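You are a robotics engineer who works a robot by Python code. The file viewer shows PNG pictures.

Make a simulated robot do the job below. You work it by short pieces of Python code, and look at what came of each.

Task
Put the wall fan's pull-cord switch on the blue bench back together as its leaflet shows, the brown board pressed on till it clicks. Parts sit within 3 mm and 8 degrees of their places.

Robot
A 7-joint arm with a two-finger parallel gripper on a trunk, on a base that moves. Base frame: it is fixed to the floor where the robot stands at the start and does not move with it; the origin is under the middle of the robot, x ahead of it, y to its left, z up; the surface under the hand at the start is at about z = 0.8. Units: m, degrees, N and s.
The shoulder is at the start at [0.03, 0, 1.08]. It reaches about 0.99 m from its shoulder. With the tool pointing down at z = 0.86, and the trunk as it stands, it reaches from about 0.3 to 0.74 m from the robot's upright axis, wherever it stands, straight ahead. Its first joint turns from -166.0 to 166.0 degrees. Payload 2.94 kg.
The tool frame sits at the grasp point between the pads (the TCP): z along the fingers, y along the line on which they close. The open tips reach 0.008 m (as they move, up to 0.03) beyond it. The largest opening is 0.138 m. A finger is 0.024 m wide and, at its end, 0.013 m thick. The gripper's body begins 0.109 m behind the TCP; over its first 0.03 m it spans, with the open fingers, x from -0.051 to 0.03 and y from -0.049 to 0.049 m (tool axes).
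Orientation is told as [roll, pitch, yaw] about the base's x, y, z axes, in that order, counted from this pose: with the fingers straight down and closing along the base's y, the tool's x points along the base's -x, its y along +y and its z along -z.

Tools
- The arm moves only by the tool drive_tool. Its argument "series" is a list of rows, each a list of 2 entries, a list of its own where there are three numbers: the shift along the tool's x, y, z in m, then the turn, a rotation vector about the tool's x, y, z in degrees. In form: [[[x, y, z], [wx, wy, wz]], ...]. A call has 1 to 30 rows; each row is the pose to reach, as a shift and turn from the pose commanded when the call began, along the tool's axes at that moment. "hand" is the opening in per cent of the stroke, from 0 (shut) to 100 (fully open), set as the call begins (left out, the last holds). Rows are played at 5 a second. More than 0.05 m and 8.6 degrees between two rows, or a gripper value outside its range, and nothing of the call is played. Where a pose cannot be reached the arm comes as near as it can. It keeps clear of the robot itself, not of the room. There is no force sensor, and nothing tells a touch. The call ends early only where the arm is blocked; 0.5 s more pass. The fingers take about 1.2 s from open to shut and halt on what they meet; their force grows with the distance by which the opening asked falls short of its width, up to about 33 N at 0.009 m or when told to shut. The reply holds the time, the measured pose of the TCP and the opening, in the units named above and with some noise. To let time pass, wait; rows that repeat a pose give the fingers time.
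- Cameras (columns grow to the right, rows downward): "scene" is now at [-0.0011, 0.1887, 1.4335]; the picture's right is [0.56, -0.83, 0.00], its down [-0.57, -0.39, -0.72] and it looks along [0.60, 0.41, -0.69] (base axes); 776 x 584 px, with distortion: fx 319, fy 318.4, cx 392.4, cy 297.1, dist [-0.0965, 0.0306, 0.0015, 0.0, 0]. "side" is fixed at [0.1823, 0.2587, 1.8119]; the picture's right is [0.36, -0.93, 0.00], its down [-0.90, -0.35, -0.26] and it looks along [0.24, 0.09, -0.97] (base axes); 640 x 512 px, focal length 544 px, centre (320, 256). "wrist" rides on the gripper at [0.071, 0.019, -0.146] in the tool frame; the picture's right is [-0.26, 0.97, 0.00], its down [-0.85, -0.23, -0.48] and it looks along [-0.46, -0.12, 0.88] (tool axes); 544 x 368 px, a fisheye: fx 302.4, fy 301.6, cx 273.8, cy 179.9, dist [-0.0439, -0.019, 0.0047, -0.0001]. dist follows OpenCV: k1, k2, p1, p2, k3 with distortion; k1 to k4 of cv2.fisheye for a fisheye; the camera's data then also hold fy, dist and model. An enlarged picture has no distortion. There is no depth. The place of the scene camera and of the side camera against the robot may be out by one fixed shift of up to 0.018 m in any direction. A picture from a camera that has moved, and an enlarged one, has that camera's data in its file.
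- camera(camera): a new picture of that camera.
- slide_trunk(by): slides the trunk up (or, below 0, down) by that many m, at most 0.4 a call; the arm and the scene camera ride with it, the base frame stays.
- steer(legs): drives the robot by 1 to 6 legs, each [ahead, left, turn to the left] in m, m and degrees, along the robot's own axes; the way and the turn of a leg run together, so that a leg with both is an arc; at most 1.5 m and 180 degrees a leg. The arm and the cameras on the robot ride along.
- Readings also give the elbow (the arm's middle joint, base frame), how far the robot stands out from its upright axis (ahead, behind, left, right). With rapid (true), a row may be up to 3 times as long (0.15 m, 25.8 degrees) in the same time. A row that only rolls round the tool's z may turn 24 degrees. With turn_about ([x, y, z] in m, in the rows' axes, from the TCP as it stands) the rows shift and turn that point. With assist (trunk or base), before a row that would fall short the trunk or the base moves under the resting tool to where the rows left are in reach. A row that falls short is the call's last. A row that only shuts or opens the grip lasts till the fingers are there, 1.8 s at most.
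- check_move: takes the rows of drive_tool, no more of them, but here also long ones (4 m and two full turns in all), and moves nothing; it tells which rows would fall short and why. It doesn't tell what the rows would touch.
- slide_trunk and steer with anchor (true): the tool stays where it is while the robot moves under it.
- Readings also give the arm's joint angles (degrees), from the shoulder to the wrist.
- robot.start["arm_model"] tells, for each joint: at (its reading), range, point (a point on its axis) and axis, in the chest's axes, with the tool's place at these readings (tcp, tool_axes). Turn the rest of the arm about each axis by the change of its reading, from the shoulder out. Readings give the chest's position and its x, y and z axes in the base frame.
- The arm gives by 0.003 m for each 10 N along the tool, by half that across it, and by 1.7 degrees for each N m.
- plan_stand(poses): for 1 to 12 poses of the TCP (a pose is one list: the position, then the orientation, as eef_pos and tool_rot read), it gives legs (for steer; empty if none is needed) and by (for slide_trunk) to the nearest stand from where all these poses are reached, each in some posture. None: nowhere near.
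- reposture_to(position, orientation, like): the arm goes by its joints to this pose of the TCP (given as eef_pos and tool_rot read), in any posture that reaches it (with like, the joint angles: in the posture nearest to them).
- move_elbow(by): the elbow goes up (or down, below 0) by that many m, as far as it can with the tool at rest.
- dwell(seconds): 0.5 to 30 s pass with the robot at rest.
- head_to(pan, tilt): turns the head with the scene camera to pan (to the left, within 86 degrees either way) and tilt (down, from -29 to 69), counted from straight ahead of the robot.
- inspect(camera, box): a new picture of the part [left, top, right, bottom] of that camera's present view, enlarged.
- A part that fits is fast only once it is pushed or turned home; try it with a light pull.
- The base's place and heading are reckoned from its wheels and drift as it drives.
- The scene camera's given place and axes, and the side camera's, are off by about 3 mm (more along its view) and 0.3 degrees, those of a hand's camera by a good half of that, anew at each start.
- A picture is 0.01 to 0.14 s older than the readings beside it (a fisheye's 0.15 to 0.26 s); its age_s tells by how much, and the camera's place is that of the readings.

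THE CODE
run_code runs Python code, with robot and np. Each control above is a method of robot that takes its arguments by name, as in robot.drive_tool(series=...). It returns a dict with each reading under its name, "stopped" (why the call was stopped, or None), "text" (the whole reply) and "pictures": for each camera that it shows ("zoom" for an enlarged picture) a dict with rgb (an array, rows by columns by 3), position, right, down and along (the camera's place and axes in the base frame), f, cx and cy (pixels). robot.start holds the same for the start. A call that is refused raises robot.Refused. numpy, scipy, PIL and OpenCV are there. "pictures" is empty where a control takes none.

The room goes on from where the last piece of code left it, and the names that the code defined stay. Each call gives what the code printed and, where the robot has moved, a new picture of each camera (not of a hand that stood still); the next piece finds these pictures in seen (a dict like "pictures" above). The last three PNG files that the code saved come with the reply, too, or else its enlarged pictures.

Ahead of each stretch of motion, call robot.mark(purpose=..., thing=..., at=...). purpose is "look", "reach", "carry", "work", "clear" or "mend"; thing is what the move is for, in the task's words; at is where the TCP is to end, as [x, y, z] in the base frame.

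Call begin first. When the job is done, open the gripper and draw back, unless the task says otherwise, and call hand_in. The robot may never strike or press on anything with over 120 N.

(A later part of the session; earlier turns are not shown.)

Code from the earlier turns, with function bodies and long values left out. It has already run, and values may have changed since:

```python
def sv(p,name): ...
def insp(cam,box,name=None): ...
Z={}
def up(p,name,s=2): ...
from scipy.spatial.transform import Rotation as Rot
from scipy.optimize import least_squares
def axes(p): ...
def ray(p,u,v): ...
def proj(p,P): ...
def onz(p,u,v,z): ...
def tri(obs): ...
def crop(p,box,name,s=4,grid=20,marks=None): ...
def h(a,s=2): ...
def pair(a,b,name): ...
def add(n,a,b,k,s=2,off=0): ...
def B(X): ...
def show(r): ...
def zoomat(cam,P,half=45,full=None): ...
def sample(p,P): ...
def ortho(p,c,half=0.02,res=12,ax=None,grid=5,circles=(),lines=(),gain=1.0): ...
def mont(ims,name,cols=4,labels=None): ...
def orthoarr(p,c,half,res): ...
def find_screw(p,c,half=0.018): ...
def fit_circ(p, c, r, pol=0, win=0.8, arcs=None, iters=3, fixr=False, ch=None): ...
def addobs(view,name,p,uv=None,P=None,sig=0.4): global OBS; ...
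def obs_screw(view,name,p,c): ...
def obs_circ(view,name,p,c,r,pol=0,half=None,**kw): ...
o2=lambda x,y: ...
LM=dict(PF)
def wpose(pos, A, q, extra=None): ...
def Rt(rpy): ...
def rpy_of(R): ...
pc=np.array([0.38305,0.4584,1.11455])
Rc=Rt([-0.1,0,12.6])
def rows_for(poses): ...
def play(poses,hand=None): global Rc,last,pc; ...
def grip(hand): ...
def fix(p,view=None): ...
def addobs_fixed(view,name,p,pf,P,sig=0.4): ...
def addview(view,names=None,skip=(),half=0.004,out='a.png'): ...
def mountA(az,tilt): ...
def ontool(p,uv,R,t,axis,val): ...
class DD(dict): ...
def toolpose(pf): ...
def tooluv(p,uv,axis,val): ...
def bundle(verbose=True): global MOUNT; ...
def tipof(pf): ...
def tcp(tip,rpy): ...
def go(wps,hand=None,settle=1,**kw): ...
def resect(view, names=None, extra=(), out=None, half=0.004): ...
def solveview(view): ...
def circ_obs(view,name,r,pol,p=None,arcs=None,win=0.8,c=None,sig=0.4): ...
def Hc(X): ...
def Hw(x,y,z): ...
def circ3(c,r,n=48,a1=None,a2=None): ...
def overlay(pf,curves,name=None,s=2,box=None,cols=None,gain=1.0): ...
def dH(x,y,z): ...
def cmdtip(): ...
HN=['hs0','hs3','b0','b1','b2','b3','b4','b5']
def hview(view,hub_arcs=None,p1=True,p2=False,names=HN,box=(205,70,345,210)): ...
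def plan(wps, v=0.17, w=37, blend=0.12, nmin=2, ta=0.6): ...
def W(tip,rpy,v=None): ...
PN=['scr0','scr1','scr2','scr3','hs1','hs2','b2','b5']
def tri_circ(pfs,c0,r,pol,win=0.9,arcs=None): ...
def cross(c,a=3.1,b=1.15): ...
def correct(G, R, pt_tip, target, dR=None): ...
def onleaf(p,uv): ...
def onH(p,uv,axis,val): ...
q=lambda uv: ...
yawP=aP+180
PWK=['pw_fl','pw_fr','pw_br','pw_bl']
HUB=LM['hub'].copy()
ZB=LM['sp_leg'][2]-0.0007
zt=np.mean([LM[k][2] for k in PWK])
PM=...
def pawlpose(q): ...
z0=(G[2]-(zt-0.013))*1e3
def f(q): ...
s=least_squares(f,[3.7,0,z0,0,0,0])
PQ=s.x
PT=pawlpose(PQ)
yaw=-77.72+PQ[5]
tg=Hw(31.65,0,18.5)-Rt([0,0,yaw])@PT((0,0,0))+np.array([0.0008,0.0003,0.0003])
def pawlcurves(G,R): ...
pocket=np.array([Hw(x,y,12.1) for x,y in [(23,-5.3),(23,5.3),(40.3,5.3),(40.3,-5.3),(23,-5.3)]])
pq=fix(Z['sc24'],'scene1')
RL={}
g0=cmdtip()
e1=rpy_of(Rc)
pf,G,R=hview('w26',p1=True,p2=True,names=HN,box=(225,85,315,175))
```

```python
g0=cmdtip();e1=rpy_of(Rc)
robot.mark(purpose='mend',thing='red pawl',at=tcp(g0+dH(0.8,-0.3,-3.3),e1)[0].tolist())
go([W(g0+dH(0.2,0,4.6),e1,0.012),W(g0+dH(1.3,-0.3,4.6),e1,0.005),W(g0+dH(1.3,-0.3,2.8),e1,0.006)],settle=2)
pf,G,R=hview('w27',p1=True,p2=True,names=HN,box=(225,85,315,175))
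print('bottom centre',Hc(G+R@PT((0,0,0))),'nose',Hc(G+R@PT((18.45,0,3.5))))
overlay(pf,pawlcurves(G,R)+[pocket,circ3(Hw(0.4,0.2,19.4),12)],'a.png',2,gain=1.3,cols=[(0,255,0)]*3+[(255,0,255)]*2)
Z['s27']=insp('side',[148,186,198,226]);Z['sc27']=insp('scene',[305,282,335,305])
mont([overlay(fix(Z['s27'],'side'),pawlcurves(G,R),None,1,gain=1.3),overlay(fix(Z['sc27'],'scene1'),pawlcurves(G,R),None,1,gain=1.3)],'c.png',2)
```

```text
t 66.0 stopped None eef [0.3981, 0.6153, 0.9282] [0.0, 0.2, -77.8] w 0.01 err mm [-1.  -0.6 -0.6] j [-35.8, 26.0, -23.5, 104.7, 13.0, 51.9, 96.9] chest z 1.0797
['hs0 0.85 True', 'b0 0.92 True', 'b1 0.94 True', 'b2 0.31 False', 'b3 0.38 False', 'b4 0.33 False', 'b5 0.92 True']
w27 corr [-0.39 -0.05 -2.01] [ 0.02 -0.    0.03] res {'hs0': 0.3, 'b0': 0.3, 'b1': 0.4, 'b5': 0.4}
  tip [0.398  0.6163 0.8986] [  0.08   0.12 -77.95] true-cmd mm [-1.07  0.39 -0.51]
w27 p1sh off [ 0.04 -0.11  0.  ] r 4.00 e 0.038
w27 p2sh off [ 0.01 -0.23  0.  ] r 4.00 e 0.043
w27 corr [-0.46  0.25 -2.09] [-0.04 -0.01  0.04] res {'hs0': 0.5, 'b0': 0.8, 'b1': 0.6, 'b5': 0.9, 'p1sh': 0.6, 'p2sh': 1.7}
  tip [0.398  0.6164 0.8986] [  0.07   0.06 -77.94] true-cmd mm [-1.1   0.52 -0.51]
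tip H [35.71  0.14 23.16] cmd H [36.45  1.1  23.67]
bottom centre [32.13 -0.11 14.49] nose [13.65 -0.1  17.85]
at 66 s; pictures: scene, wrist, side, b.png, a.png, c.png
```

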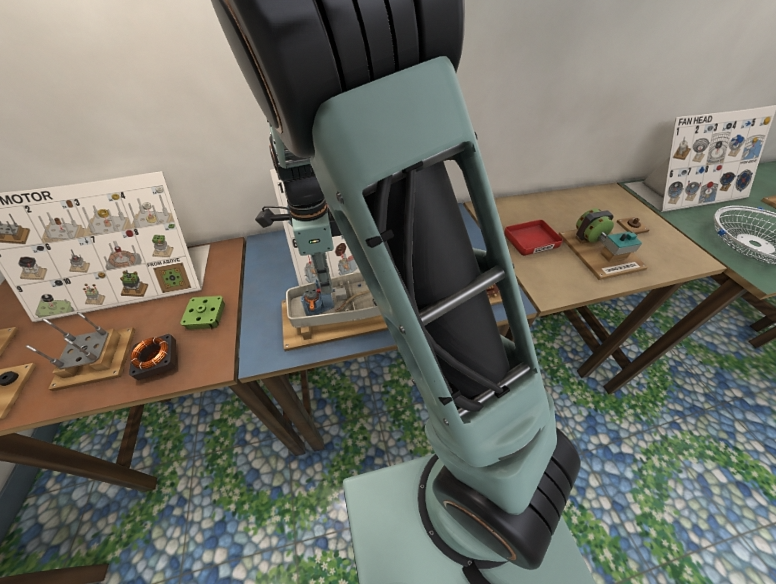

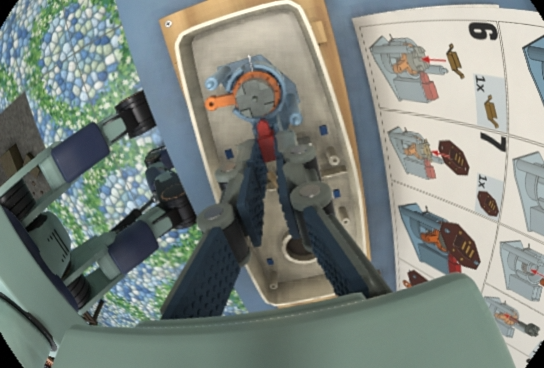

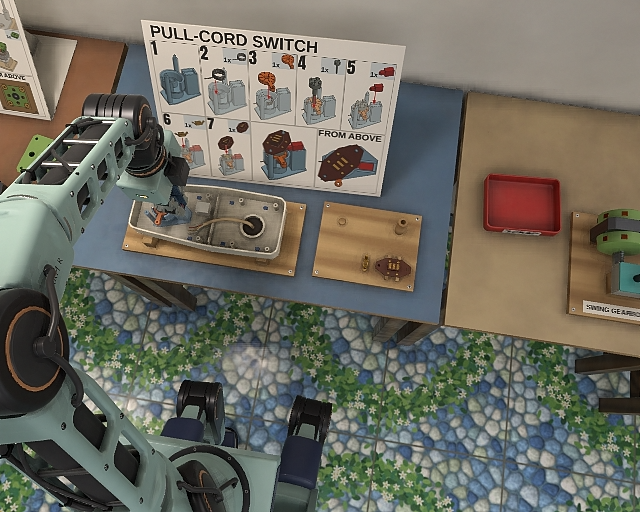

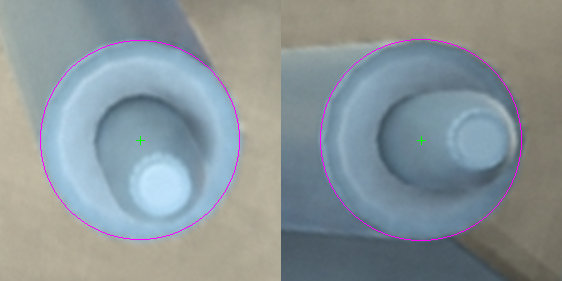

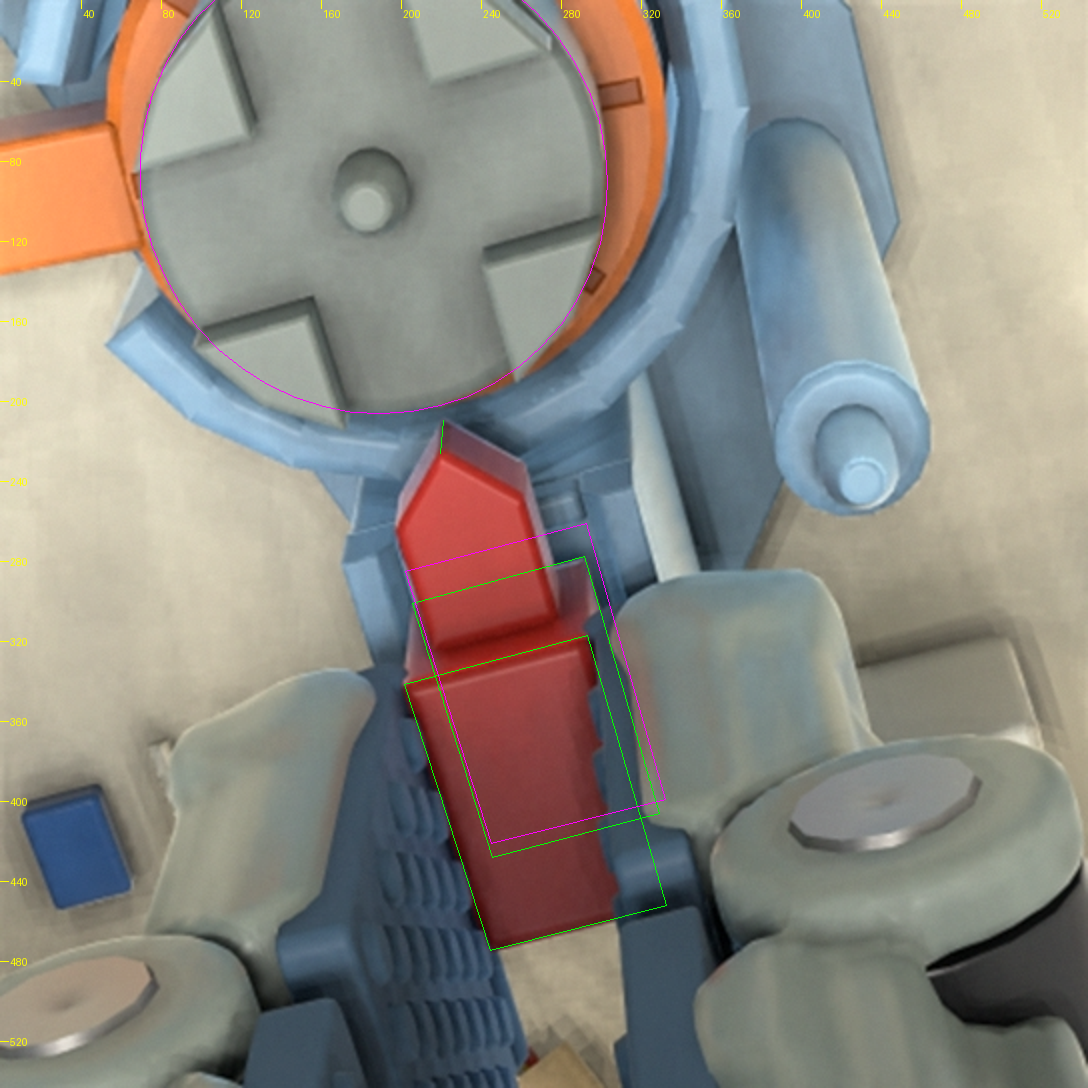

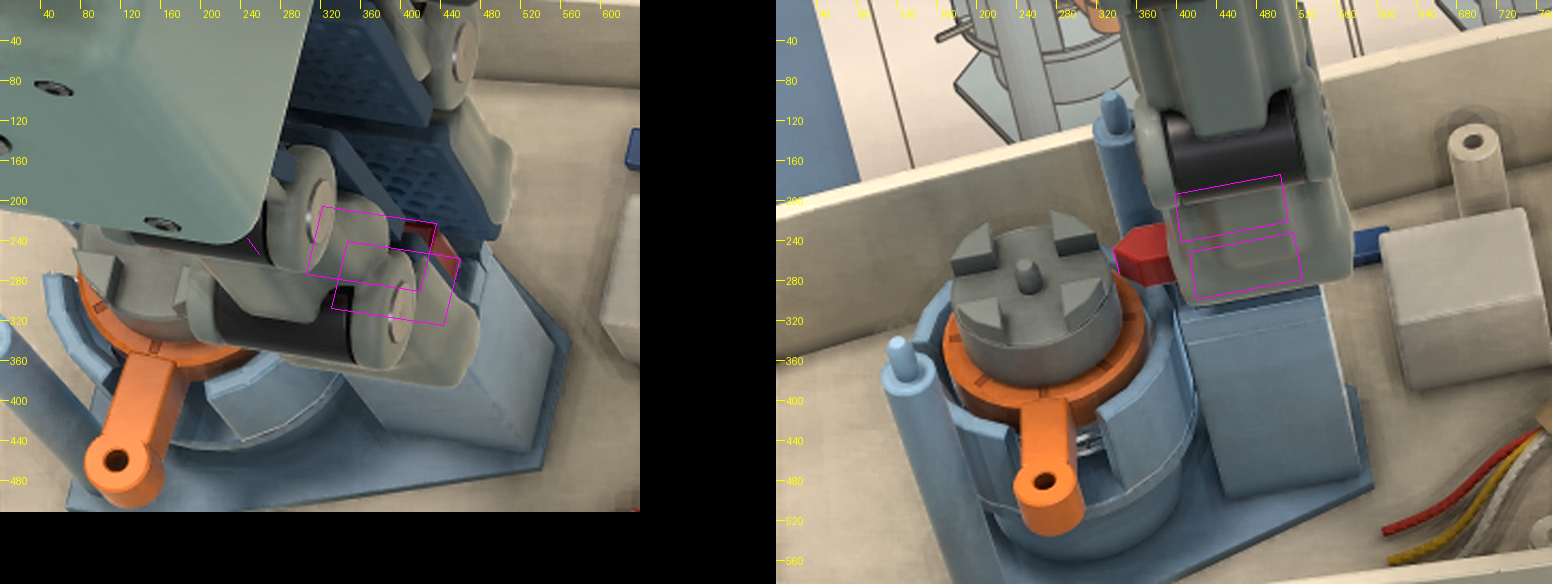

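```python
g0=cmdtip();e1=rpy_of(Rc)
robot.mark(purpose='carry',thing='red pawl',at=tcp(g0+dH(-0.45,0.1,-5.6),e1)[0].tolist())
go([W(g0+dH(-0.45,0.1,-0.7),e1,0.003),W(g0+dH(-0.5,0.1,-3.4),e1,0.007)],settle=2)
pf,G,R=hview('w28',p1=True,p2=True,names=HN,box=(225,85,315,175))
print('bottom centre',Hc(G+R@PT((0,0,0))),'nose',Hc(G+R@PT((18.45,0,3.5))))
overlay(pf,pawlcurves(G,R)+[pocket,circ3(Hw(0.4,0.2,19.4),12)],'a.png',2,gain=1.3,cols=[(0,255,0)]*3+[(255,0,255)]*2)
```

```text
t 67.9 stopped None eef [0.3991, 0.6165, 0.9257] [0.0, 0.2, -77.8] w 0.01 err mm [0.  0.1 0.3] j [-35.7, 26.2, -23.3, 104.9, 13.2, 51.5, 96.7] chest z 1.0797
['hs0 0.85 True', 'b0 0.92 True', 'b1 0.93 True', 'b2 0.29 False', 'b3 0.39 False', 'b4 0.41 False', 'b5 0.91 True']
w28 corr [0.08 1.65 0.09] [-0.04 -0.06  0.02] res {'hs0': 0.2, 'b0': 0.6, 'b1': 0.5, 'b5': 0.1}
  tip [0.3979 0.6164 0.8952] [  0.07   0.11 -77.93] true-cmd mm [-1.18  0.05 -0.49]
w28 p1sh off [0.03 0.   0.  ] r 4.00 e 0.040
w28 p2sh off [ 0.03 -0.19  0.  ] r 4.01 e 0.045
w28 corr [0.   1.8  0.02] [-0.07 -0.07  0.03] res {'hs0': 0.3, 'b0': 0.3, 'b1': 0.7, 'b5': 0.1, 'p1sh': 1.2, 'p2sh': 2.1}
  tip [0.3979 0.6165 0.8952] [  0.07   0.08 -77.91] true-cmd mm [-1.21  0.11 -0.52]
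tip H [35.58  0.04 19.75] cmd H [35.95  1.2  20.27]
bottom centre [32.   -0.21 11.08] nose [13.53 -0.21 14.44]
at 68 s; pictures: scene, wrist, side, b.png, a.png
```

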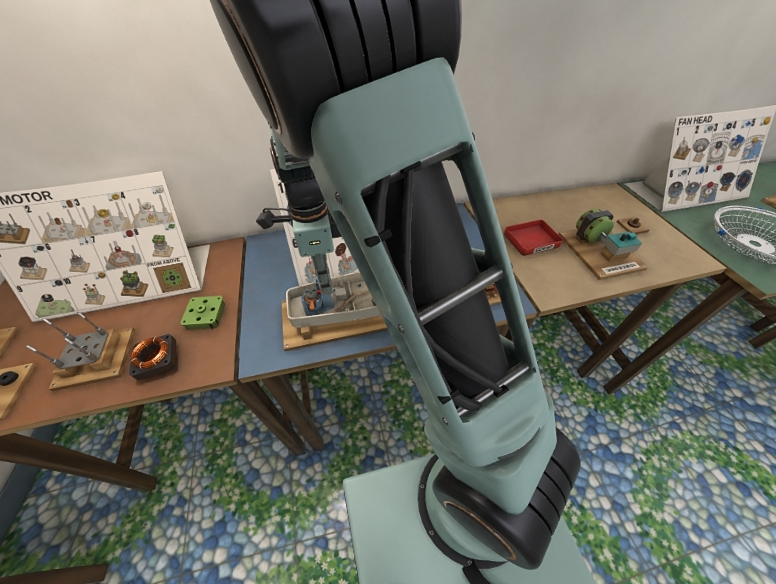

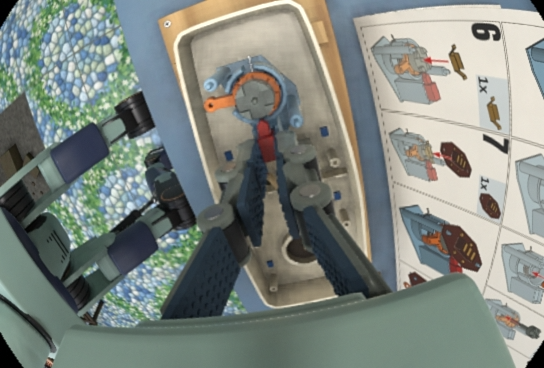

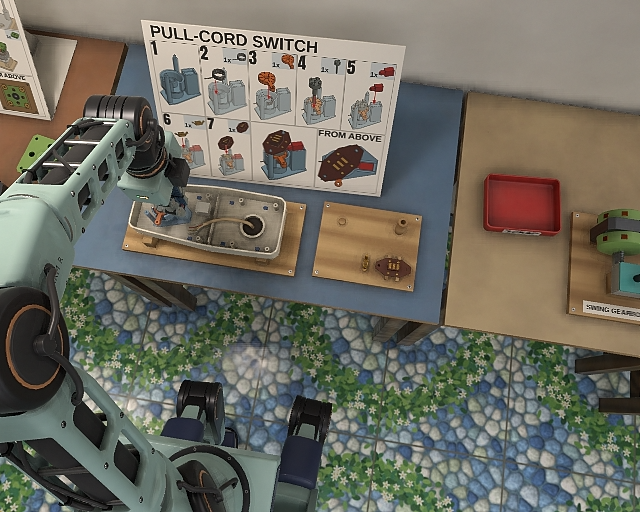

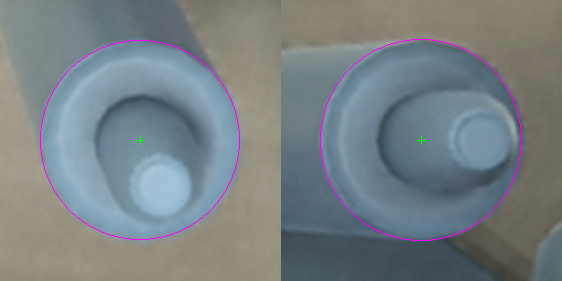

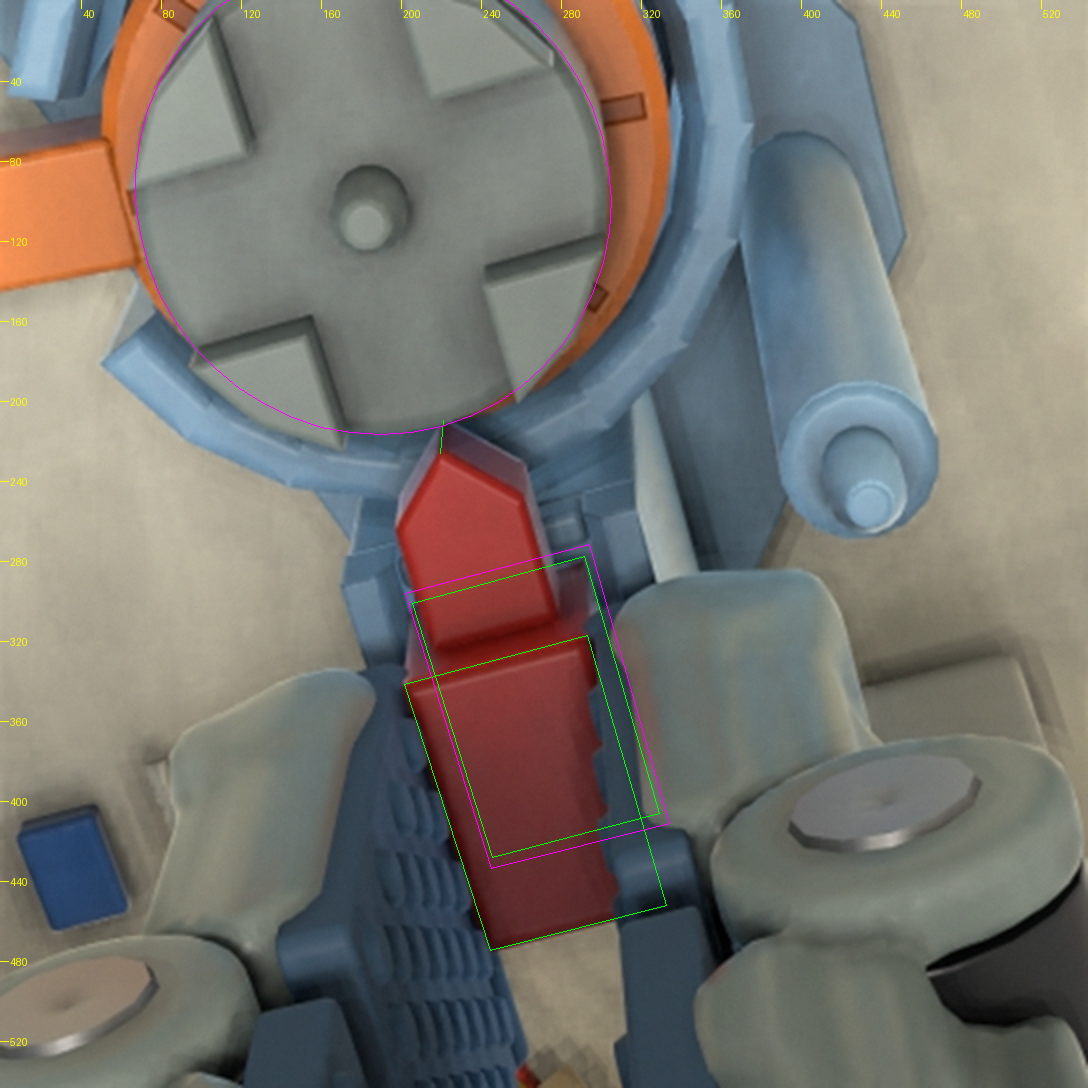

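```python
g0=cmdtip();e1=rpy_of(Rc)
go([W(g0+dH(-0.05,0.05,-2.5),e1,0.008)],settle=1)
robot.mark(purpose='clear',thing='red pawl',at=pc.tolist())
r=grip(11.5)
pf,G,R=hview('w29',p1=True,p2=True,names=HN,box=(225,85,315,175))
def pawlH(x,y,z):
    T=lambda X:Hw(x-X[0],y+X[1],z+X[2])
    return [np.array([T(X) for X in [(8,-5,z_),(8,5,z_),(-8,5,z_),(-8,-5,z_),(8,-5,z_)]]) for z_ in (13,)]+[np.array([T((18.45,0,9.5)),T((18.45,0,3.5))])]
overlay(pf,pawlH(31.9,-0.1,8.7),'a.png',2,gain=1.3,cols=[(0,255,0)]*3)
Z['sc29']=insp('scene',[305,282,335,305]);Z['s29']=insp('side',[148,186,198,226])
mont([overlay(fix(Z['s29'],'side'),pawlH(31.9,-0.1,8.7),None,1,gain=1.3),overlay(fix(Z['sc29'],'scene1'),pawlH(31.9,-0.1,8.7),None,1,gain=1.3)],'c.png',2)
for k in ['ct_h','ct_fl','ct_fr','ct_nl','ct_nr','ct_wall_fr','ct_wall_nr','ct_wall_fl','ct_wall_nl']: print(k,Hc(LM[k]),round((LM[k][2]-ZB)*1e3,1))
crop(Z['w15ct_h'],(120,150,420,390),'b.png',4,20)
```

```text
t 69.0 stopped None eef [0.3971, 0.6172, 0.9238] [0.1, 0.2, -77.8] w 0.01 err mm [-2.   0.8  0.9] j [-35.7, 26.4, -23.3, 104.9, 13.2, 51.3, 96.8] chest z 1.0798
t 69.6 stopped None eef [0.398, 0.6169, 0.9225] [0.0, 0.2, -77.8] w 0.0164 err mm [-1.1  0.5 -0.4] j [-35.7, 26.5, -23.2, 105.0, 13.3, 51.1, 96.7] chest z 1.0797
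['hs0 0.85 True', 'b0 0.92 True', 'b1 0.38 False', 'b2 0.20 False', 'b3 0.29 False', 'b4 0.72 False', 'b5 0.91 True']
w29 corr [0.33 0.58 0.1 ] [ 0.01 -0.03 -0.04] res {'hs0': 0.0, 'b0': 0.1, 'b5': 0.1}
  tip [0.3978 0.6168 0.8928] [  0.02   0.14 -77.97] true-cmd mm [-1.29  0.39 -0.4 ]
w29 p1sh off [ 0.13 -0.05  0.  ] r 4.01 e 0.028
w29 p2sh off [ 0.08 -0.2   0.  ] r 4.00 e 0.046
w29 corr [0.06 0.77 0.09] [-0.02 -0.08 -0.01] res {'hs0': 0.2, 'b0': 0.9, 'b5': 0.4, 'p1sh': 1.0, 'p2sh': 1.7}
  tip [0.3977 0.6169 0.8928] [  0.06   0.1  -77.94] true-cmd mm [-1.37  0.49 -0.38]
tip H [35.13  0.02 17.39] cmd H [35.9   1.25 17.77]
ct_h [375.94 -28.54 -57.9 ] 8.2
ct_fl [373.53 -13.73 -51.46] 14.6
ct_fr [378.27 -13.48 -51.3 ] 14.8
ct_nl [373.67 -43.37 -52.23] 13.9
ct_nr [378.35 -43.56 -51.27] 14.8
ct_wall_fr [379.53 -21.68 -52.15] 14.0
ct_wall_nr [379.63 -35.48 -52.14] 14.0
ct_wall_fl [372.27 -21.82 -52.13] 14.0
ct_wall_nl [372.37 -35.81 -51.7 ] 14.4
at 70 s; pictures: scene, wrist, side, a.png, c.png, b.png
```

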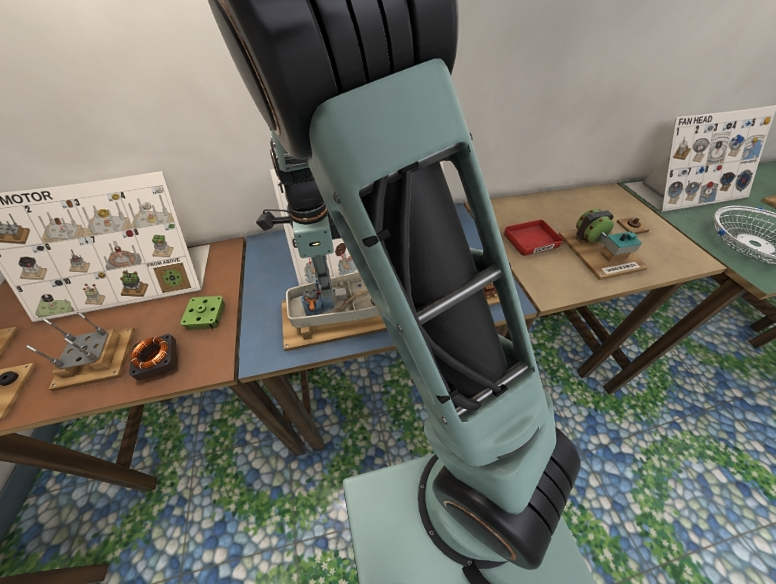

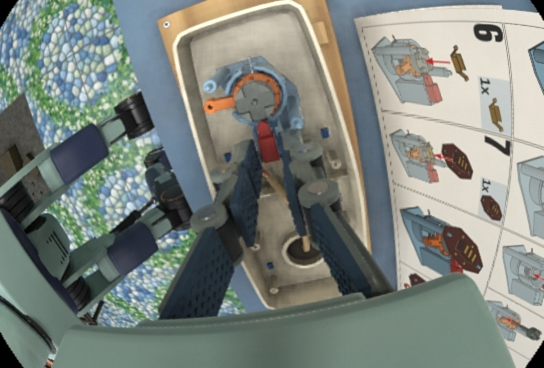

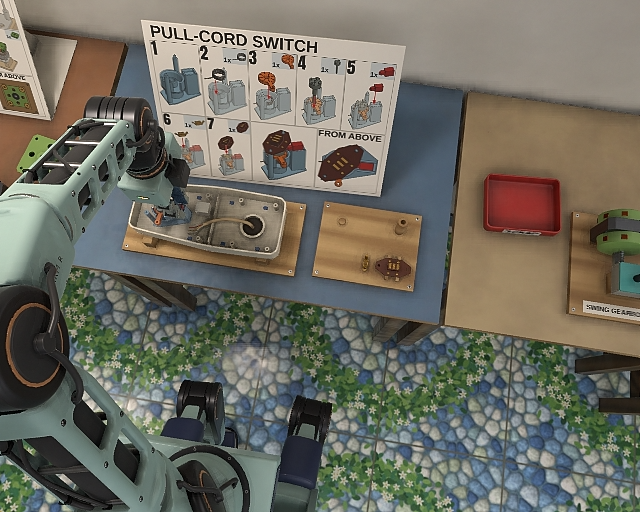

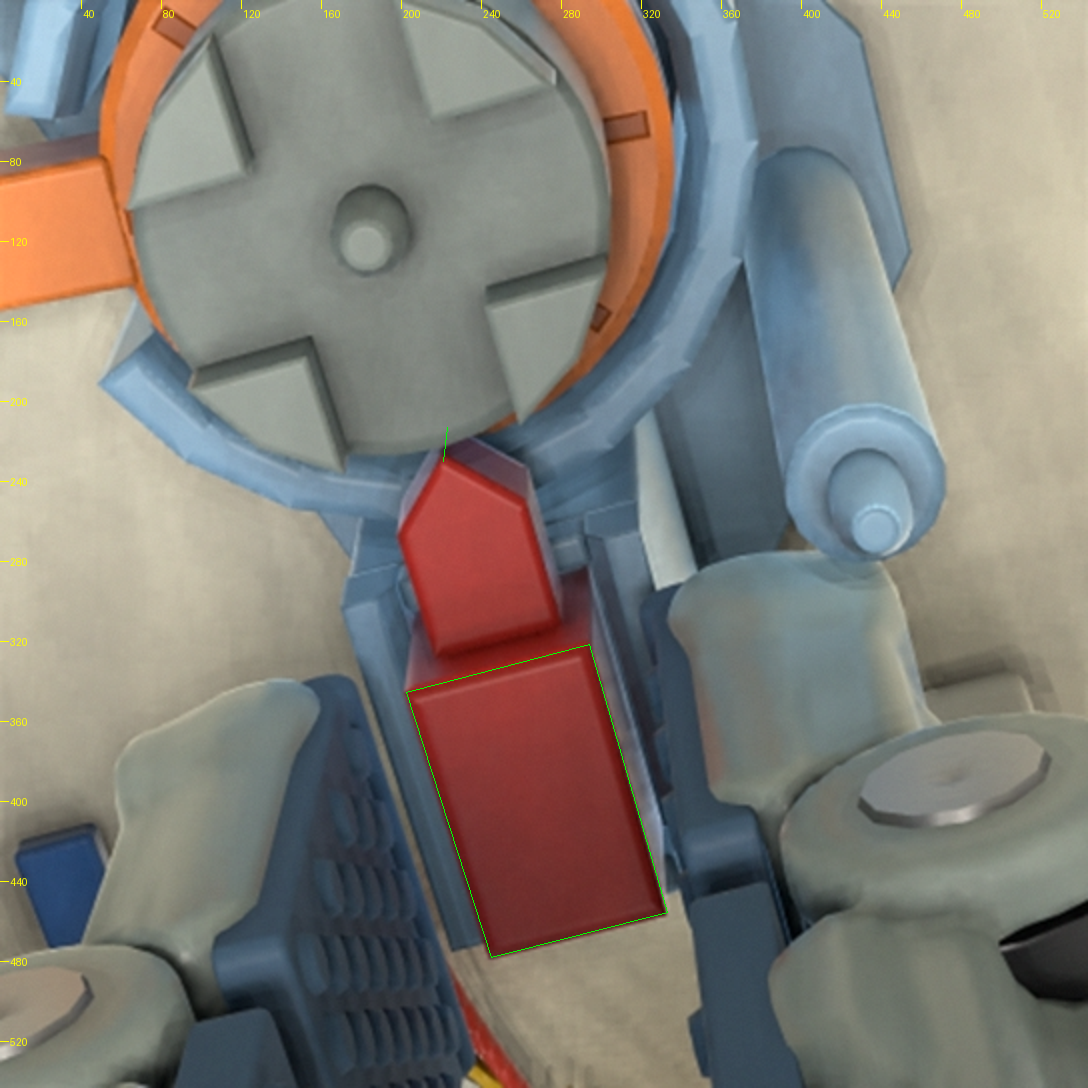

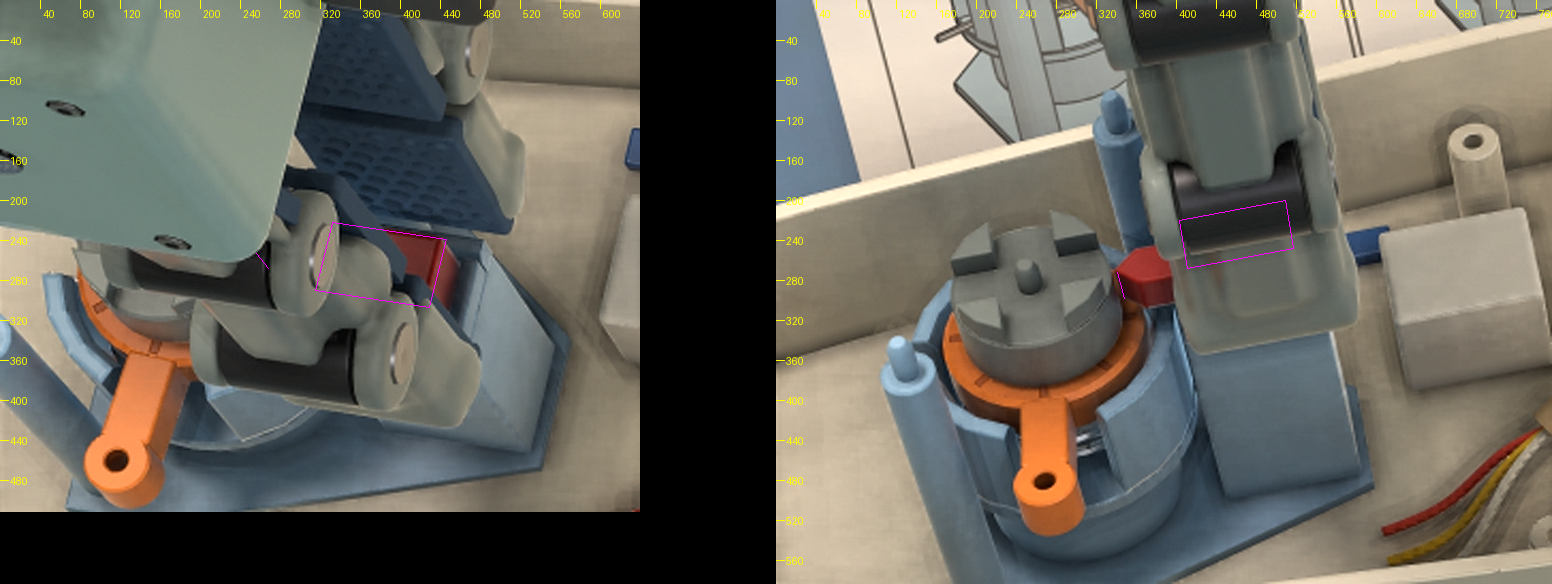

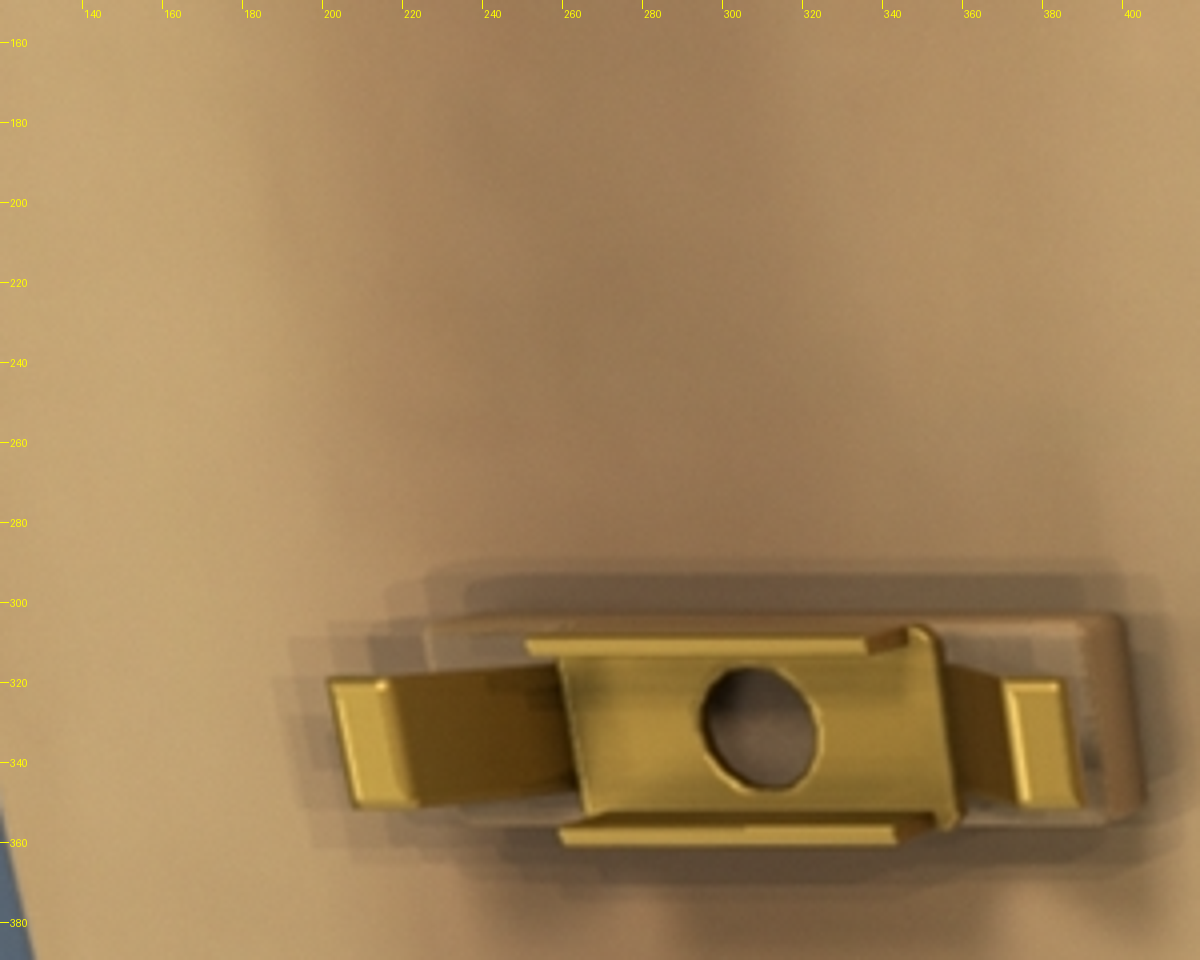

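```python
p=Z['w15ct_h'];q=lambda uv:(120+(uv[0]+.5)/4-.5,150+(uv[1]+.5)/4-.5)
for k,uv in [('ct_nl',(329,679)),('ct_nr',(355,809)),('ct_fl',(1062,681)),('ct_fr',(1081,806)),('ct_wall_nl',(529,647)),('ct_wall_nr',(562,836)),('ct_wall_fl',(865,646)),('ct_wall_fr',(895,835))]: addobs('w15',k,p,q(uv),sig=0.8)
SD=bundle(False);HUB=LM['hub'].copy();ZB=LM['sp_leg'][2]-0.0007
for k in ['ct_h','ct_fl','ct_fr','ct_nl','ct_nr','ct_wall_fr','ct_wall_nr','ct_wall_fl','ct_wall_nl','bd_h1','bd_h2']: print(k,Hc(LM[k]),round((LM[k][2]-ZB)*1e3,1))
d=(LM['ct_nl']+LM['ct_nr']-LM['ct_fl']-LM['ct_fr']);yawC=np.degrees(np.arctan2(d[1],d[0]))+180;print(yawC)
g0=cmdtip();e0=rpy_of(Rc)
tg=np.array([LM['ct_h'][0],LM['ct_h'][1],ZB+0.0133])+np.array([0.0010,0.0006,0.0])
robot.mark(purpose='reach',thing='brass contact',at=tcp(tg-[0,0,0.002],yawC)[0].tolist())
go([W(g0+[0,0,0.014],e0,0.06),W(g0+dH(3,0,42),e0,0.1),W(g0+dH(40,-3,50),-69),W(tg+[-0.006,0.03,0.1],yawC-8),W(tg+[0,0,0.055],yawC),W(tg+[0,0,0.022],yawC,0.1),W(tg,yawC,0.04)],settle=2,hand=9.5)
addview('w30',PN,out=None);solveview('w30')
Z['w30_f']=insp('wrist',[235,110,305,180])
circ_obs('w30','ct_h',2.42,0,p=Z['w30_f'],win=0.6);circ_obs('w30','bd_h2',2.3,0,win=0.6);G,R=solveview('w30');pf=fix(Z['w30_f'],'w30')
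print('hole in tip frame',R.T@(LM['ct_h']-G)*1e3,'tip above board',(G[2]-ZB)*1e3)
CTK=['ct_fl','ct_fr','ct_nl','ct_nr','ct_wall_fr','ct_wall_nr','ct_wall_fl','ct_wall_nl']
overlay(pf,[LM[k] for k in CTK]+[circ3(LM['ct_h'],2.42)],'a.png',2,cols=[(0,255,0)]*9,gain=1.3)
```

```text
ct_h [375.89 -28.49 -57.93] 8.2
ct_fl [373.49 -13.65 -51.56] 14.6
ct_fr [378.2  -13.49 -51.24] 14.9
ct_nl [373.46 -43.55 -51.77] 14.4
ct_nr [378.31 -43.44 -51.45] 14.7
ct_wall_fr [379.42 -21.63 -52.2 ] 13.9
ct_wall_nr [379.47 -35.42 -52.22] 13.9
ct_wall_fl [372.24 -21.7  -52.31] 13.8
ct_wall_nl [372.3  -35.44 -52.43] 13.7
bd_h1 [400.91 -28.55 -56.67] 9.5
bd_h2 [454.93 -28.69 -56.54] 9.6
12.34990760409815
t 74.7 stopped None eef [0.4428, 0.2793, 0.8519] [0.2, -0.1, 12.2] w 0.0132 err mm [-0.5  0.9 -0.4] j [12.7, 32.1, -15.8, 109.0, 13.2, 40.6, -35.9] chest z 1.0796
['scr0 0.77 True', 'scr1 0.50 False', 'scr2 0.83 True', 'scr3 0.84 True', 'hs1 0.83 True', 'hs2 0.76 True', 'b2 0.92 True']
w30 corr [-0.37 -0.31  0.34] [-0.15 -0.03  0.02] res {'scr0': 0.4, 'scr2': 1.5, 'scr3': 0.3, 'hs1': 1.2, 'hs2': 0.8, 'b2': 0.5}
  tip [0.4417 0.2783 0.8222] [ 0.07 -0.08 12.19] true-cmd mm [-1.6  -0.04 -0.47]
w30 ct_h off [0.04 0.18 0.  ] r 2.36 e 0.020
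w30 bd_h2 off [0.21 0.03 0.  ] r 2.30 e 0.021
w30 corr [-0.36 -0.61  0.31] [-0.09 -0.02  0.02] res {'scr0': 0.8, 'scr2': 2.6, 'scr3': 1.5, 'hs1': 0.8, 'hs2': 0.7, 'b2': 0.3, 'ct_h': 1.4, 'bd_h2': 1.7}
  tip [0.4416 0.2782 0.8221] [ 0.14 -0.08 12.2 ] true-cmd mm [-1.63 -0.14 -0.52]
hole in tip frame [-0.5087 -0.5942  4.5715] tip above board 12.775239392673443
at 75 s; pictures: scene, wrist, side, a.png
```

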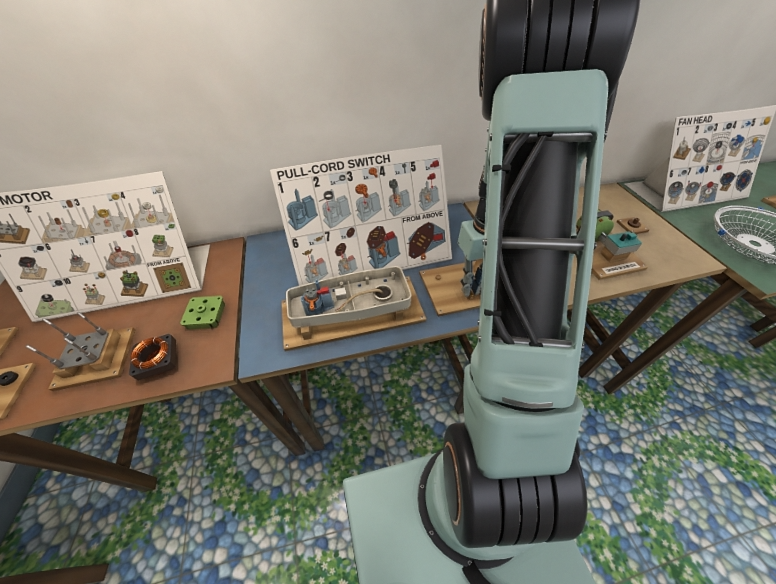

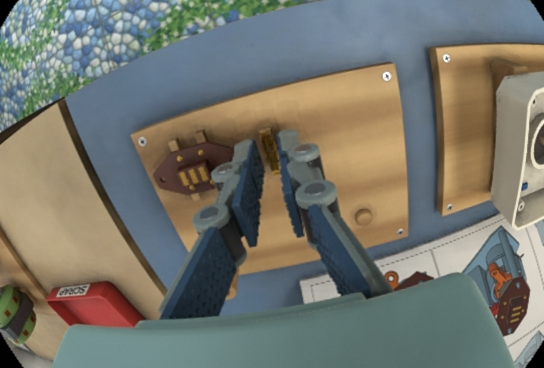

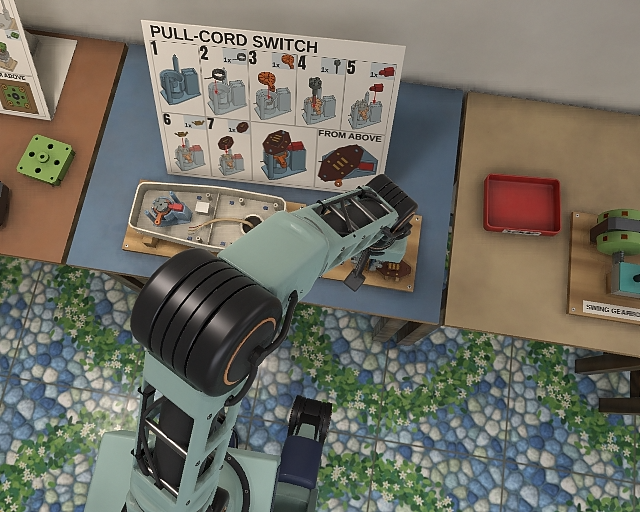

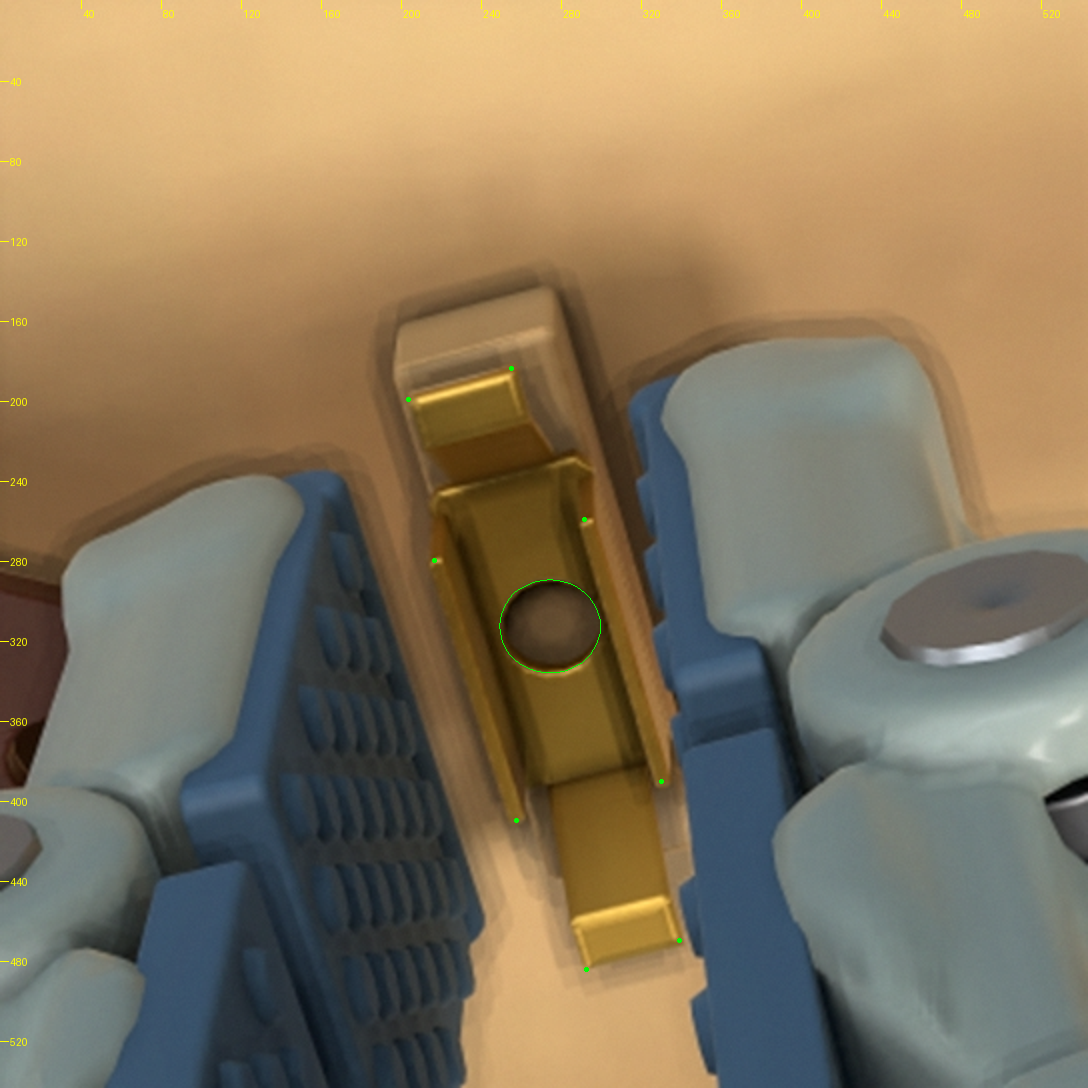

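```python
g0=cmdtip();e1=rpy_of(Rc)
play([tcp(g0+dH(0.05,0.2,-2.1),e1)[:1]+(Rc.copy(),)]*3)
r=grip(2.7)
addview('w31',PN,out=None);solveview('w31')
Z['w31_f']=insp('wrist',[235,110,305,180])
circ_obs('w31','bd_h2',2.3,0,win=0.6);G,R=solveview('w31');pf=fix(Z['w31_f'],'w31')
print('hole in tip frame',R.T@(LM['ct_h']-G)*1e3,'tip above board',(G[2]-ZB)*1e3)
overlay(pf,[LM[k] for k in CTK]+[circ3(LM['ct_h'],2.42)],'a.png',2,cols=[(0,255,0)]*9,gain=1.5)
```

```text
t 75.4 stopped None eef [0.4426, 0.2793, 0.8499] [0.2, -0.1, 12.2] w 0.0132 err mm [-0.9  0.9 -0.3] j [12.8, 32.2, -15.7, 109.0, 13.2, 40.5, -35.9] chest z 1.0796
t 76.0 stopped None eef [0.4421, 0.2781, 0.8511] [0.2, -0.2, 12.2] w 0.0051 err mm [-1.4 -0.3  0.9] j [12.8, 32.1, -15.7, 109.0, 13.2, 40.5, -35.9] chest z 1.0796
['scr0 0.76 True', 'scr1 0.53 False', 'scr2 0.83 True', 'scr3 0.84 True', 'hs1 0.82 True', 'hs2 0.76 True', 'b2 0.92 True']
w31 corr [-0.5  -0.32 -0.29] [-0.16 -0.01  0.02] res {'scr0': 0.4, 'scr2': 1.5, 'scr3': 0.3, 'hs1': 1.4, 'hs2': 0.8, 'b2': 0.5}
  tip [0.4415 0.2784 0.8214] [ 0.06 -0.11 12.2 ] true-cmd mm [-1.92  0.06  0.85]
w31 bd_h2 off [0.23 0.05 0.  ] r 2.31 e 0.040
w31 corr [-0.59 -0.38 -0.32] [-0.14 -0.02  0.01] res {'scr0': 0.5, 'scr2': 1.7, 'scr3': 1.6, 'hs1': 1.3, 'hs2': 0.8, 'b2': 0.3, 'bd_h2': 1.9}
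  tip [0.4415 0.2784 0.8214] [ 0.08 -0.13 12.18] true-cmd mm [-1.98  0.03  0.83]
hole in tip frame [-0.6133 -0.7733  3.8252] tip above board 12.02795262147449
at 76 s; pictures: scene, wrist, side, a.png
```

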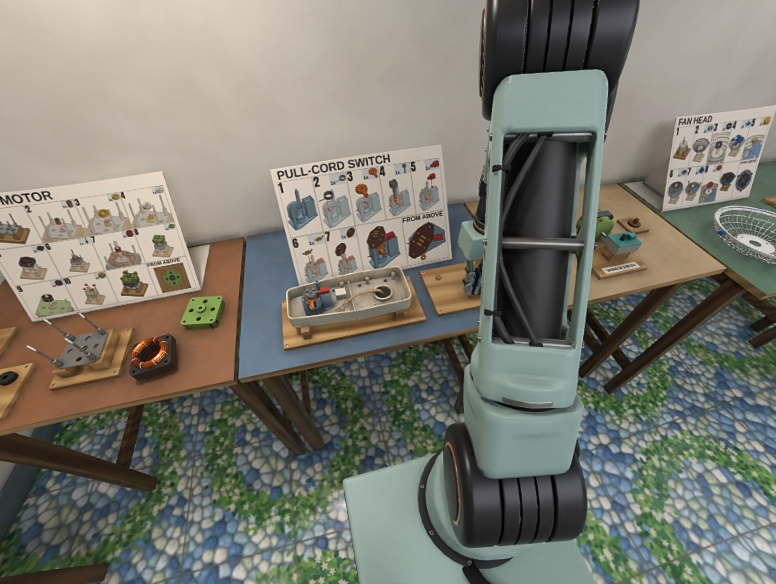

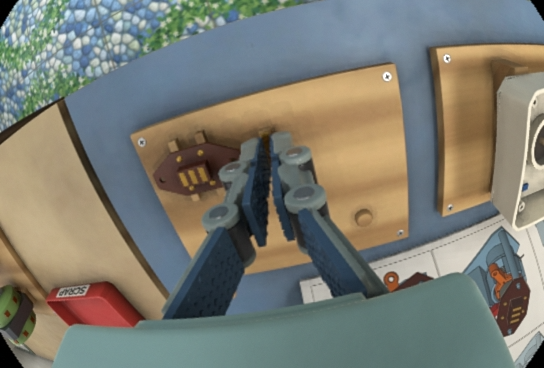

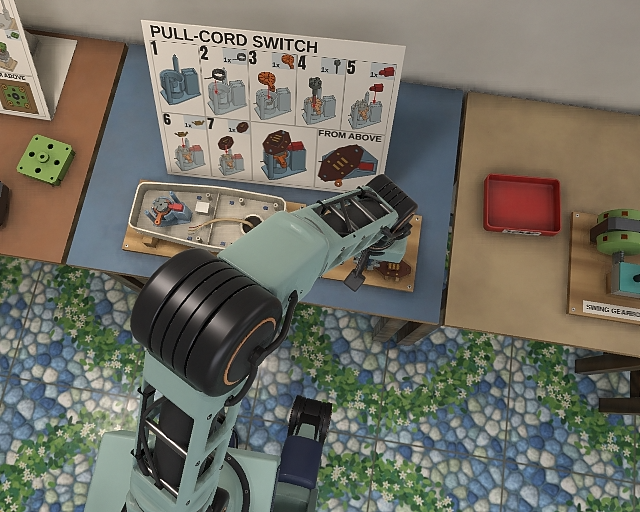

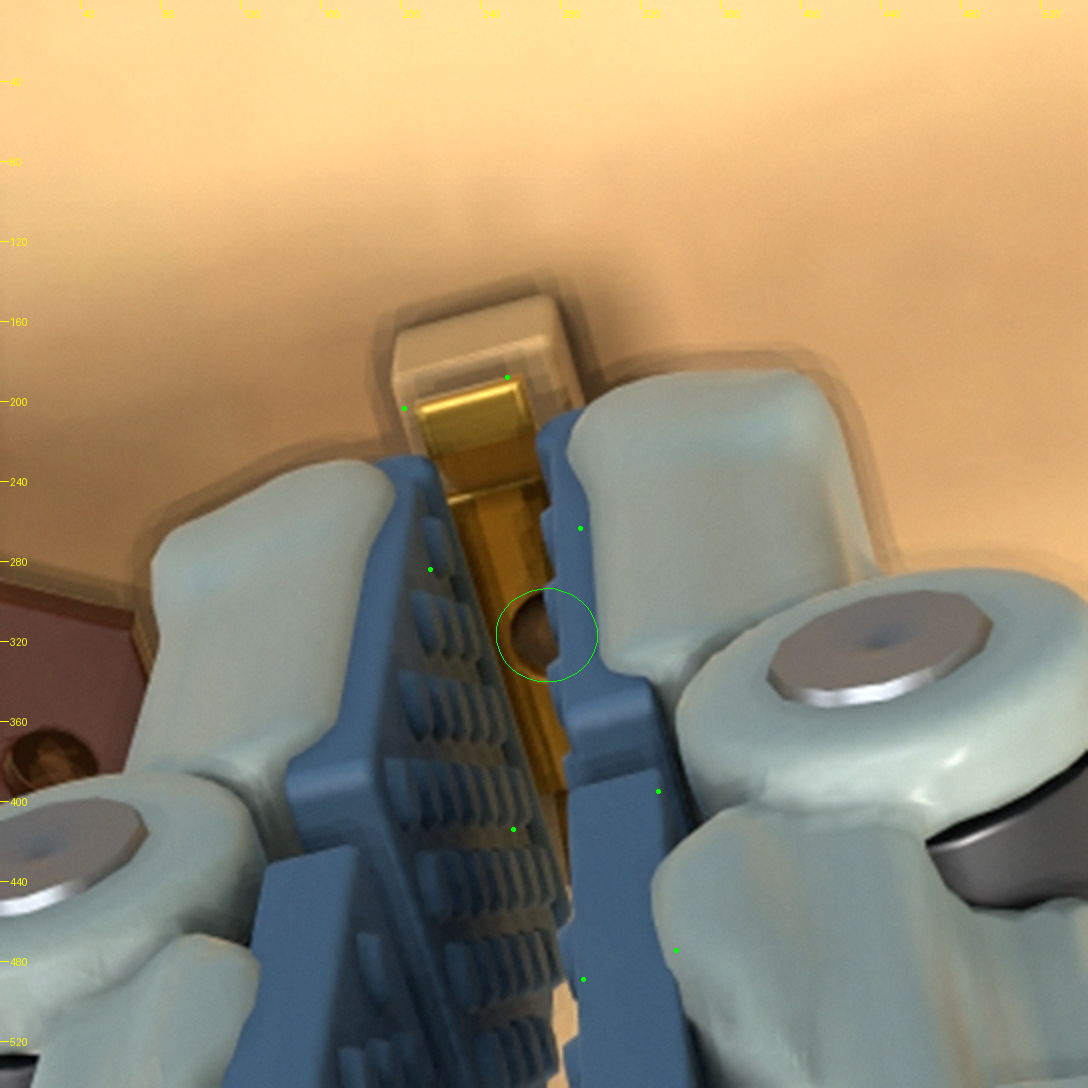

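```python
def capz(p,uv):
    pf=fix(p);G,R=tipof(pf);return ontool(pf,h(uv),R,G,0,13.4).round(2)
for n,p,uv in [('w 32.9',Z['w2_f'],(893,429)),('w 39.1',Z['w8_f'],(1011,536)),('w 30.6',Z['w9_f'],(937,557)),('w 21.4',Z['w4_f'],(936,473)),('w 24',Z['w16_f'],(953,519)),('w 16.4',Z['w29_f'],(955,778)),('w 13.2',Z['w30_f'],(992,604)),('w 10',Z['w23_f'],(943,688)),('w 5.1',Z['w31_f'],(880,645))]:
    print(n,capz(p,uv))
def tipz(p,uv):
    pf=fix(p);G,R=tipof(pf);return ontool(pf,h(uv),R,G,0,11.7).round(2)
for n,p,uv in [('w 32.9',Z['w2_f'],(277,425)),('w 32.9',Z['w3_f'],(254,434)),('w 21.4',Z['w4_f'],(340,414)),('w 13.2',Z['w30_f'],(338,474)),('w 10',Z['w23_f'],(373,533)),('w 5.1',Z['w31_f'],(428,457))]:
    print(n,tipz(p,uv))
Z['sc31']=insp('scene',[455,275,490,302]);Z['s31']=insp('side',[348,248,384,277]);pair(Z['s31'],Z['sc31'],'a.png')
```

```text
w 32.9 [ 13.4   30.3  -36.79]
w 39.1 [ 13.4   33.43 -36.79]
w 30.6 [ 13.4   28.69 -37.17]
w 21.4 [ 13.4   24.35 -37.6 ]
w 24 [ 13.4   25.35 -37.46]
w 16.4 [ 13.4   21.61 -38.19]
w 13.2 [ 13.4   20.41 -38.17]
w 10 [ 13.4   18.54 -38.65]
w 5.1 [ 13.4   16.13 -39.33]
w 32.9 [ 11.7  -17.42   0.11]
w 32.9 [ 11.7  -17.12  -0.14]
w 21.4 [ 11.7  -11.22  -0.57]
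w 13.2 [11.7  -7.16 -1.52]
w 10 [11.7  -5.49 -1.74]
w 5.1 [11.7  -2.86 -2.34]
at 76 s; pictures: a.png
```

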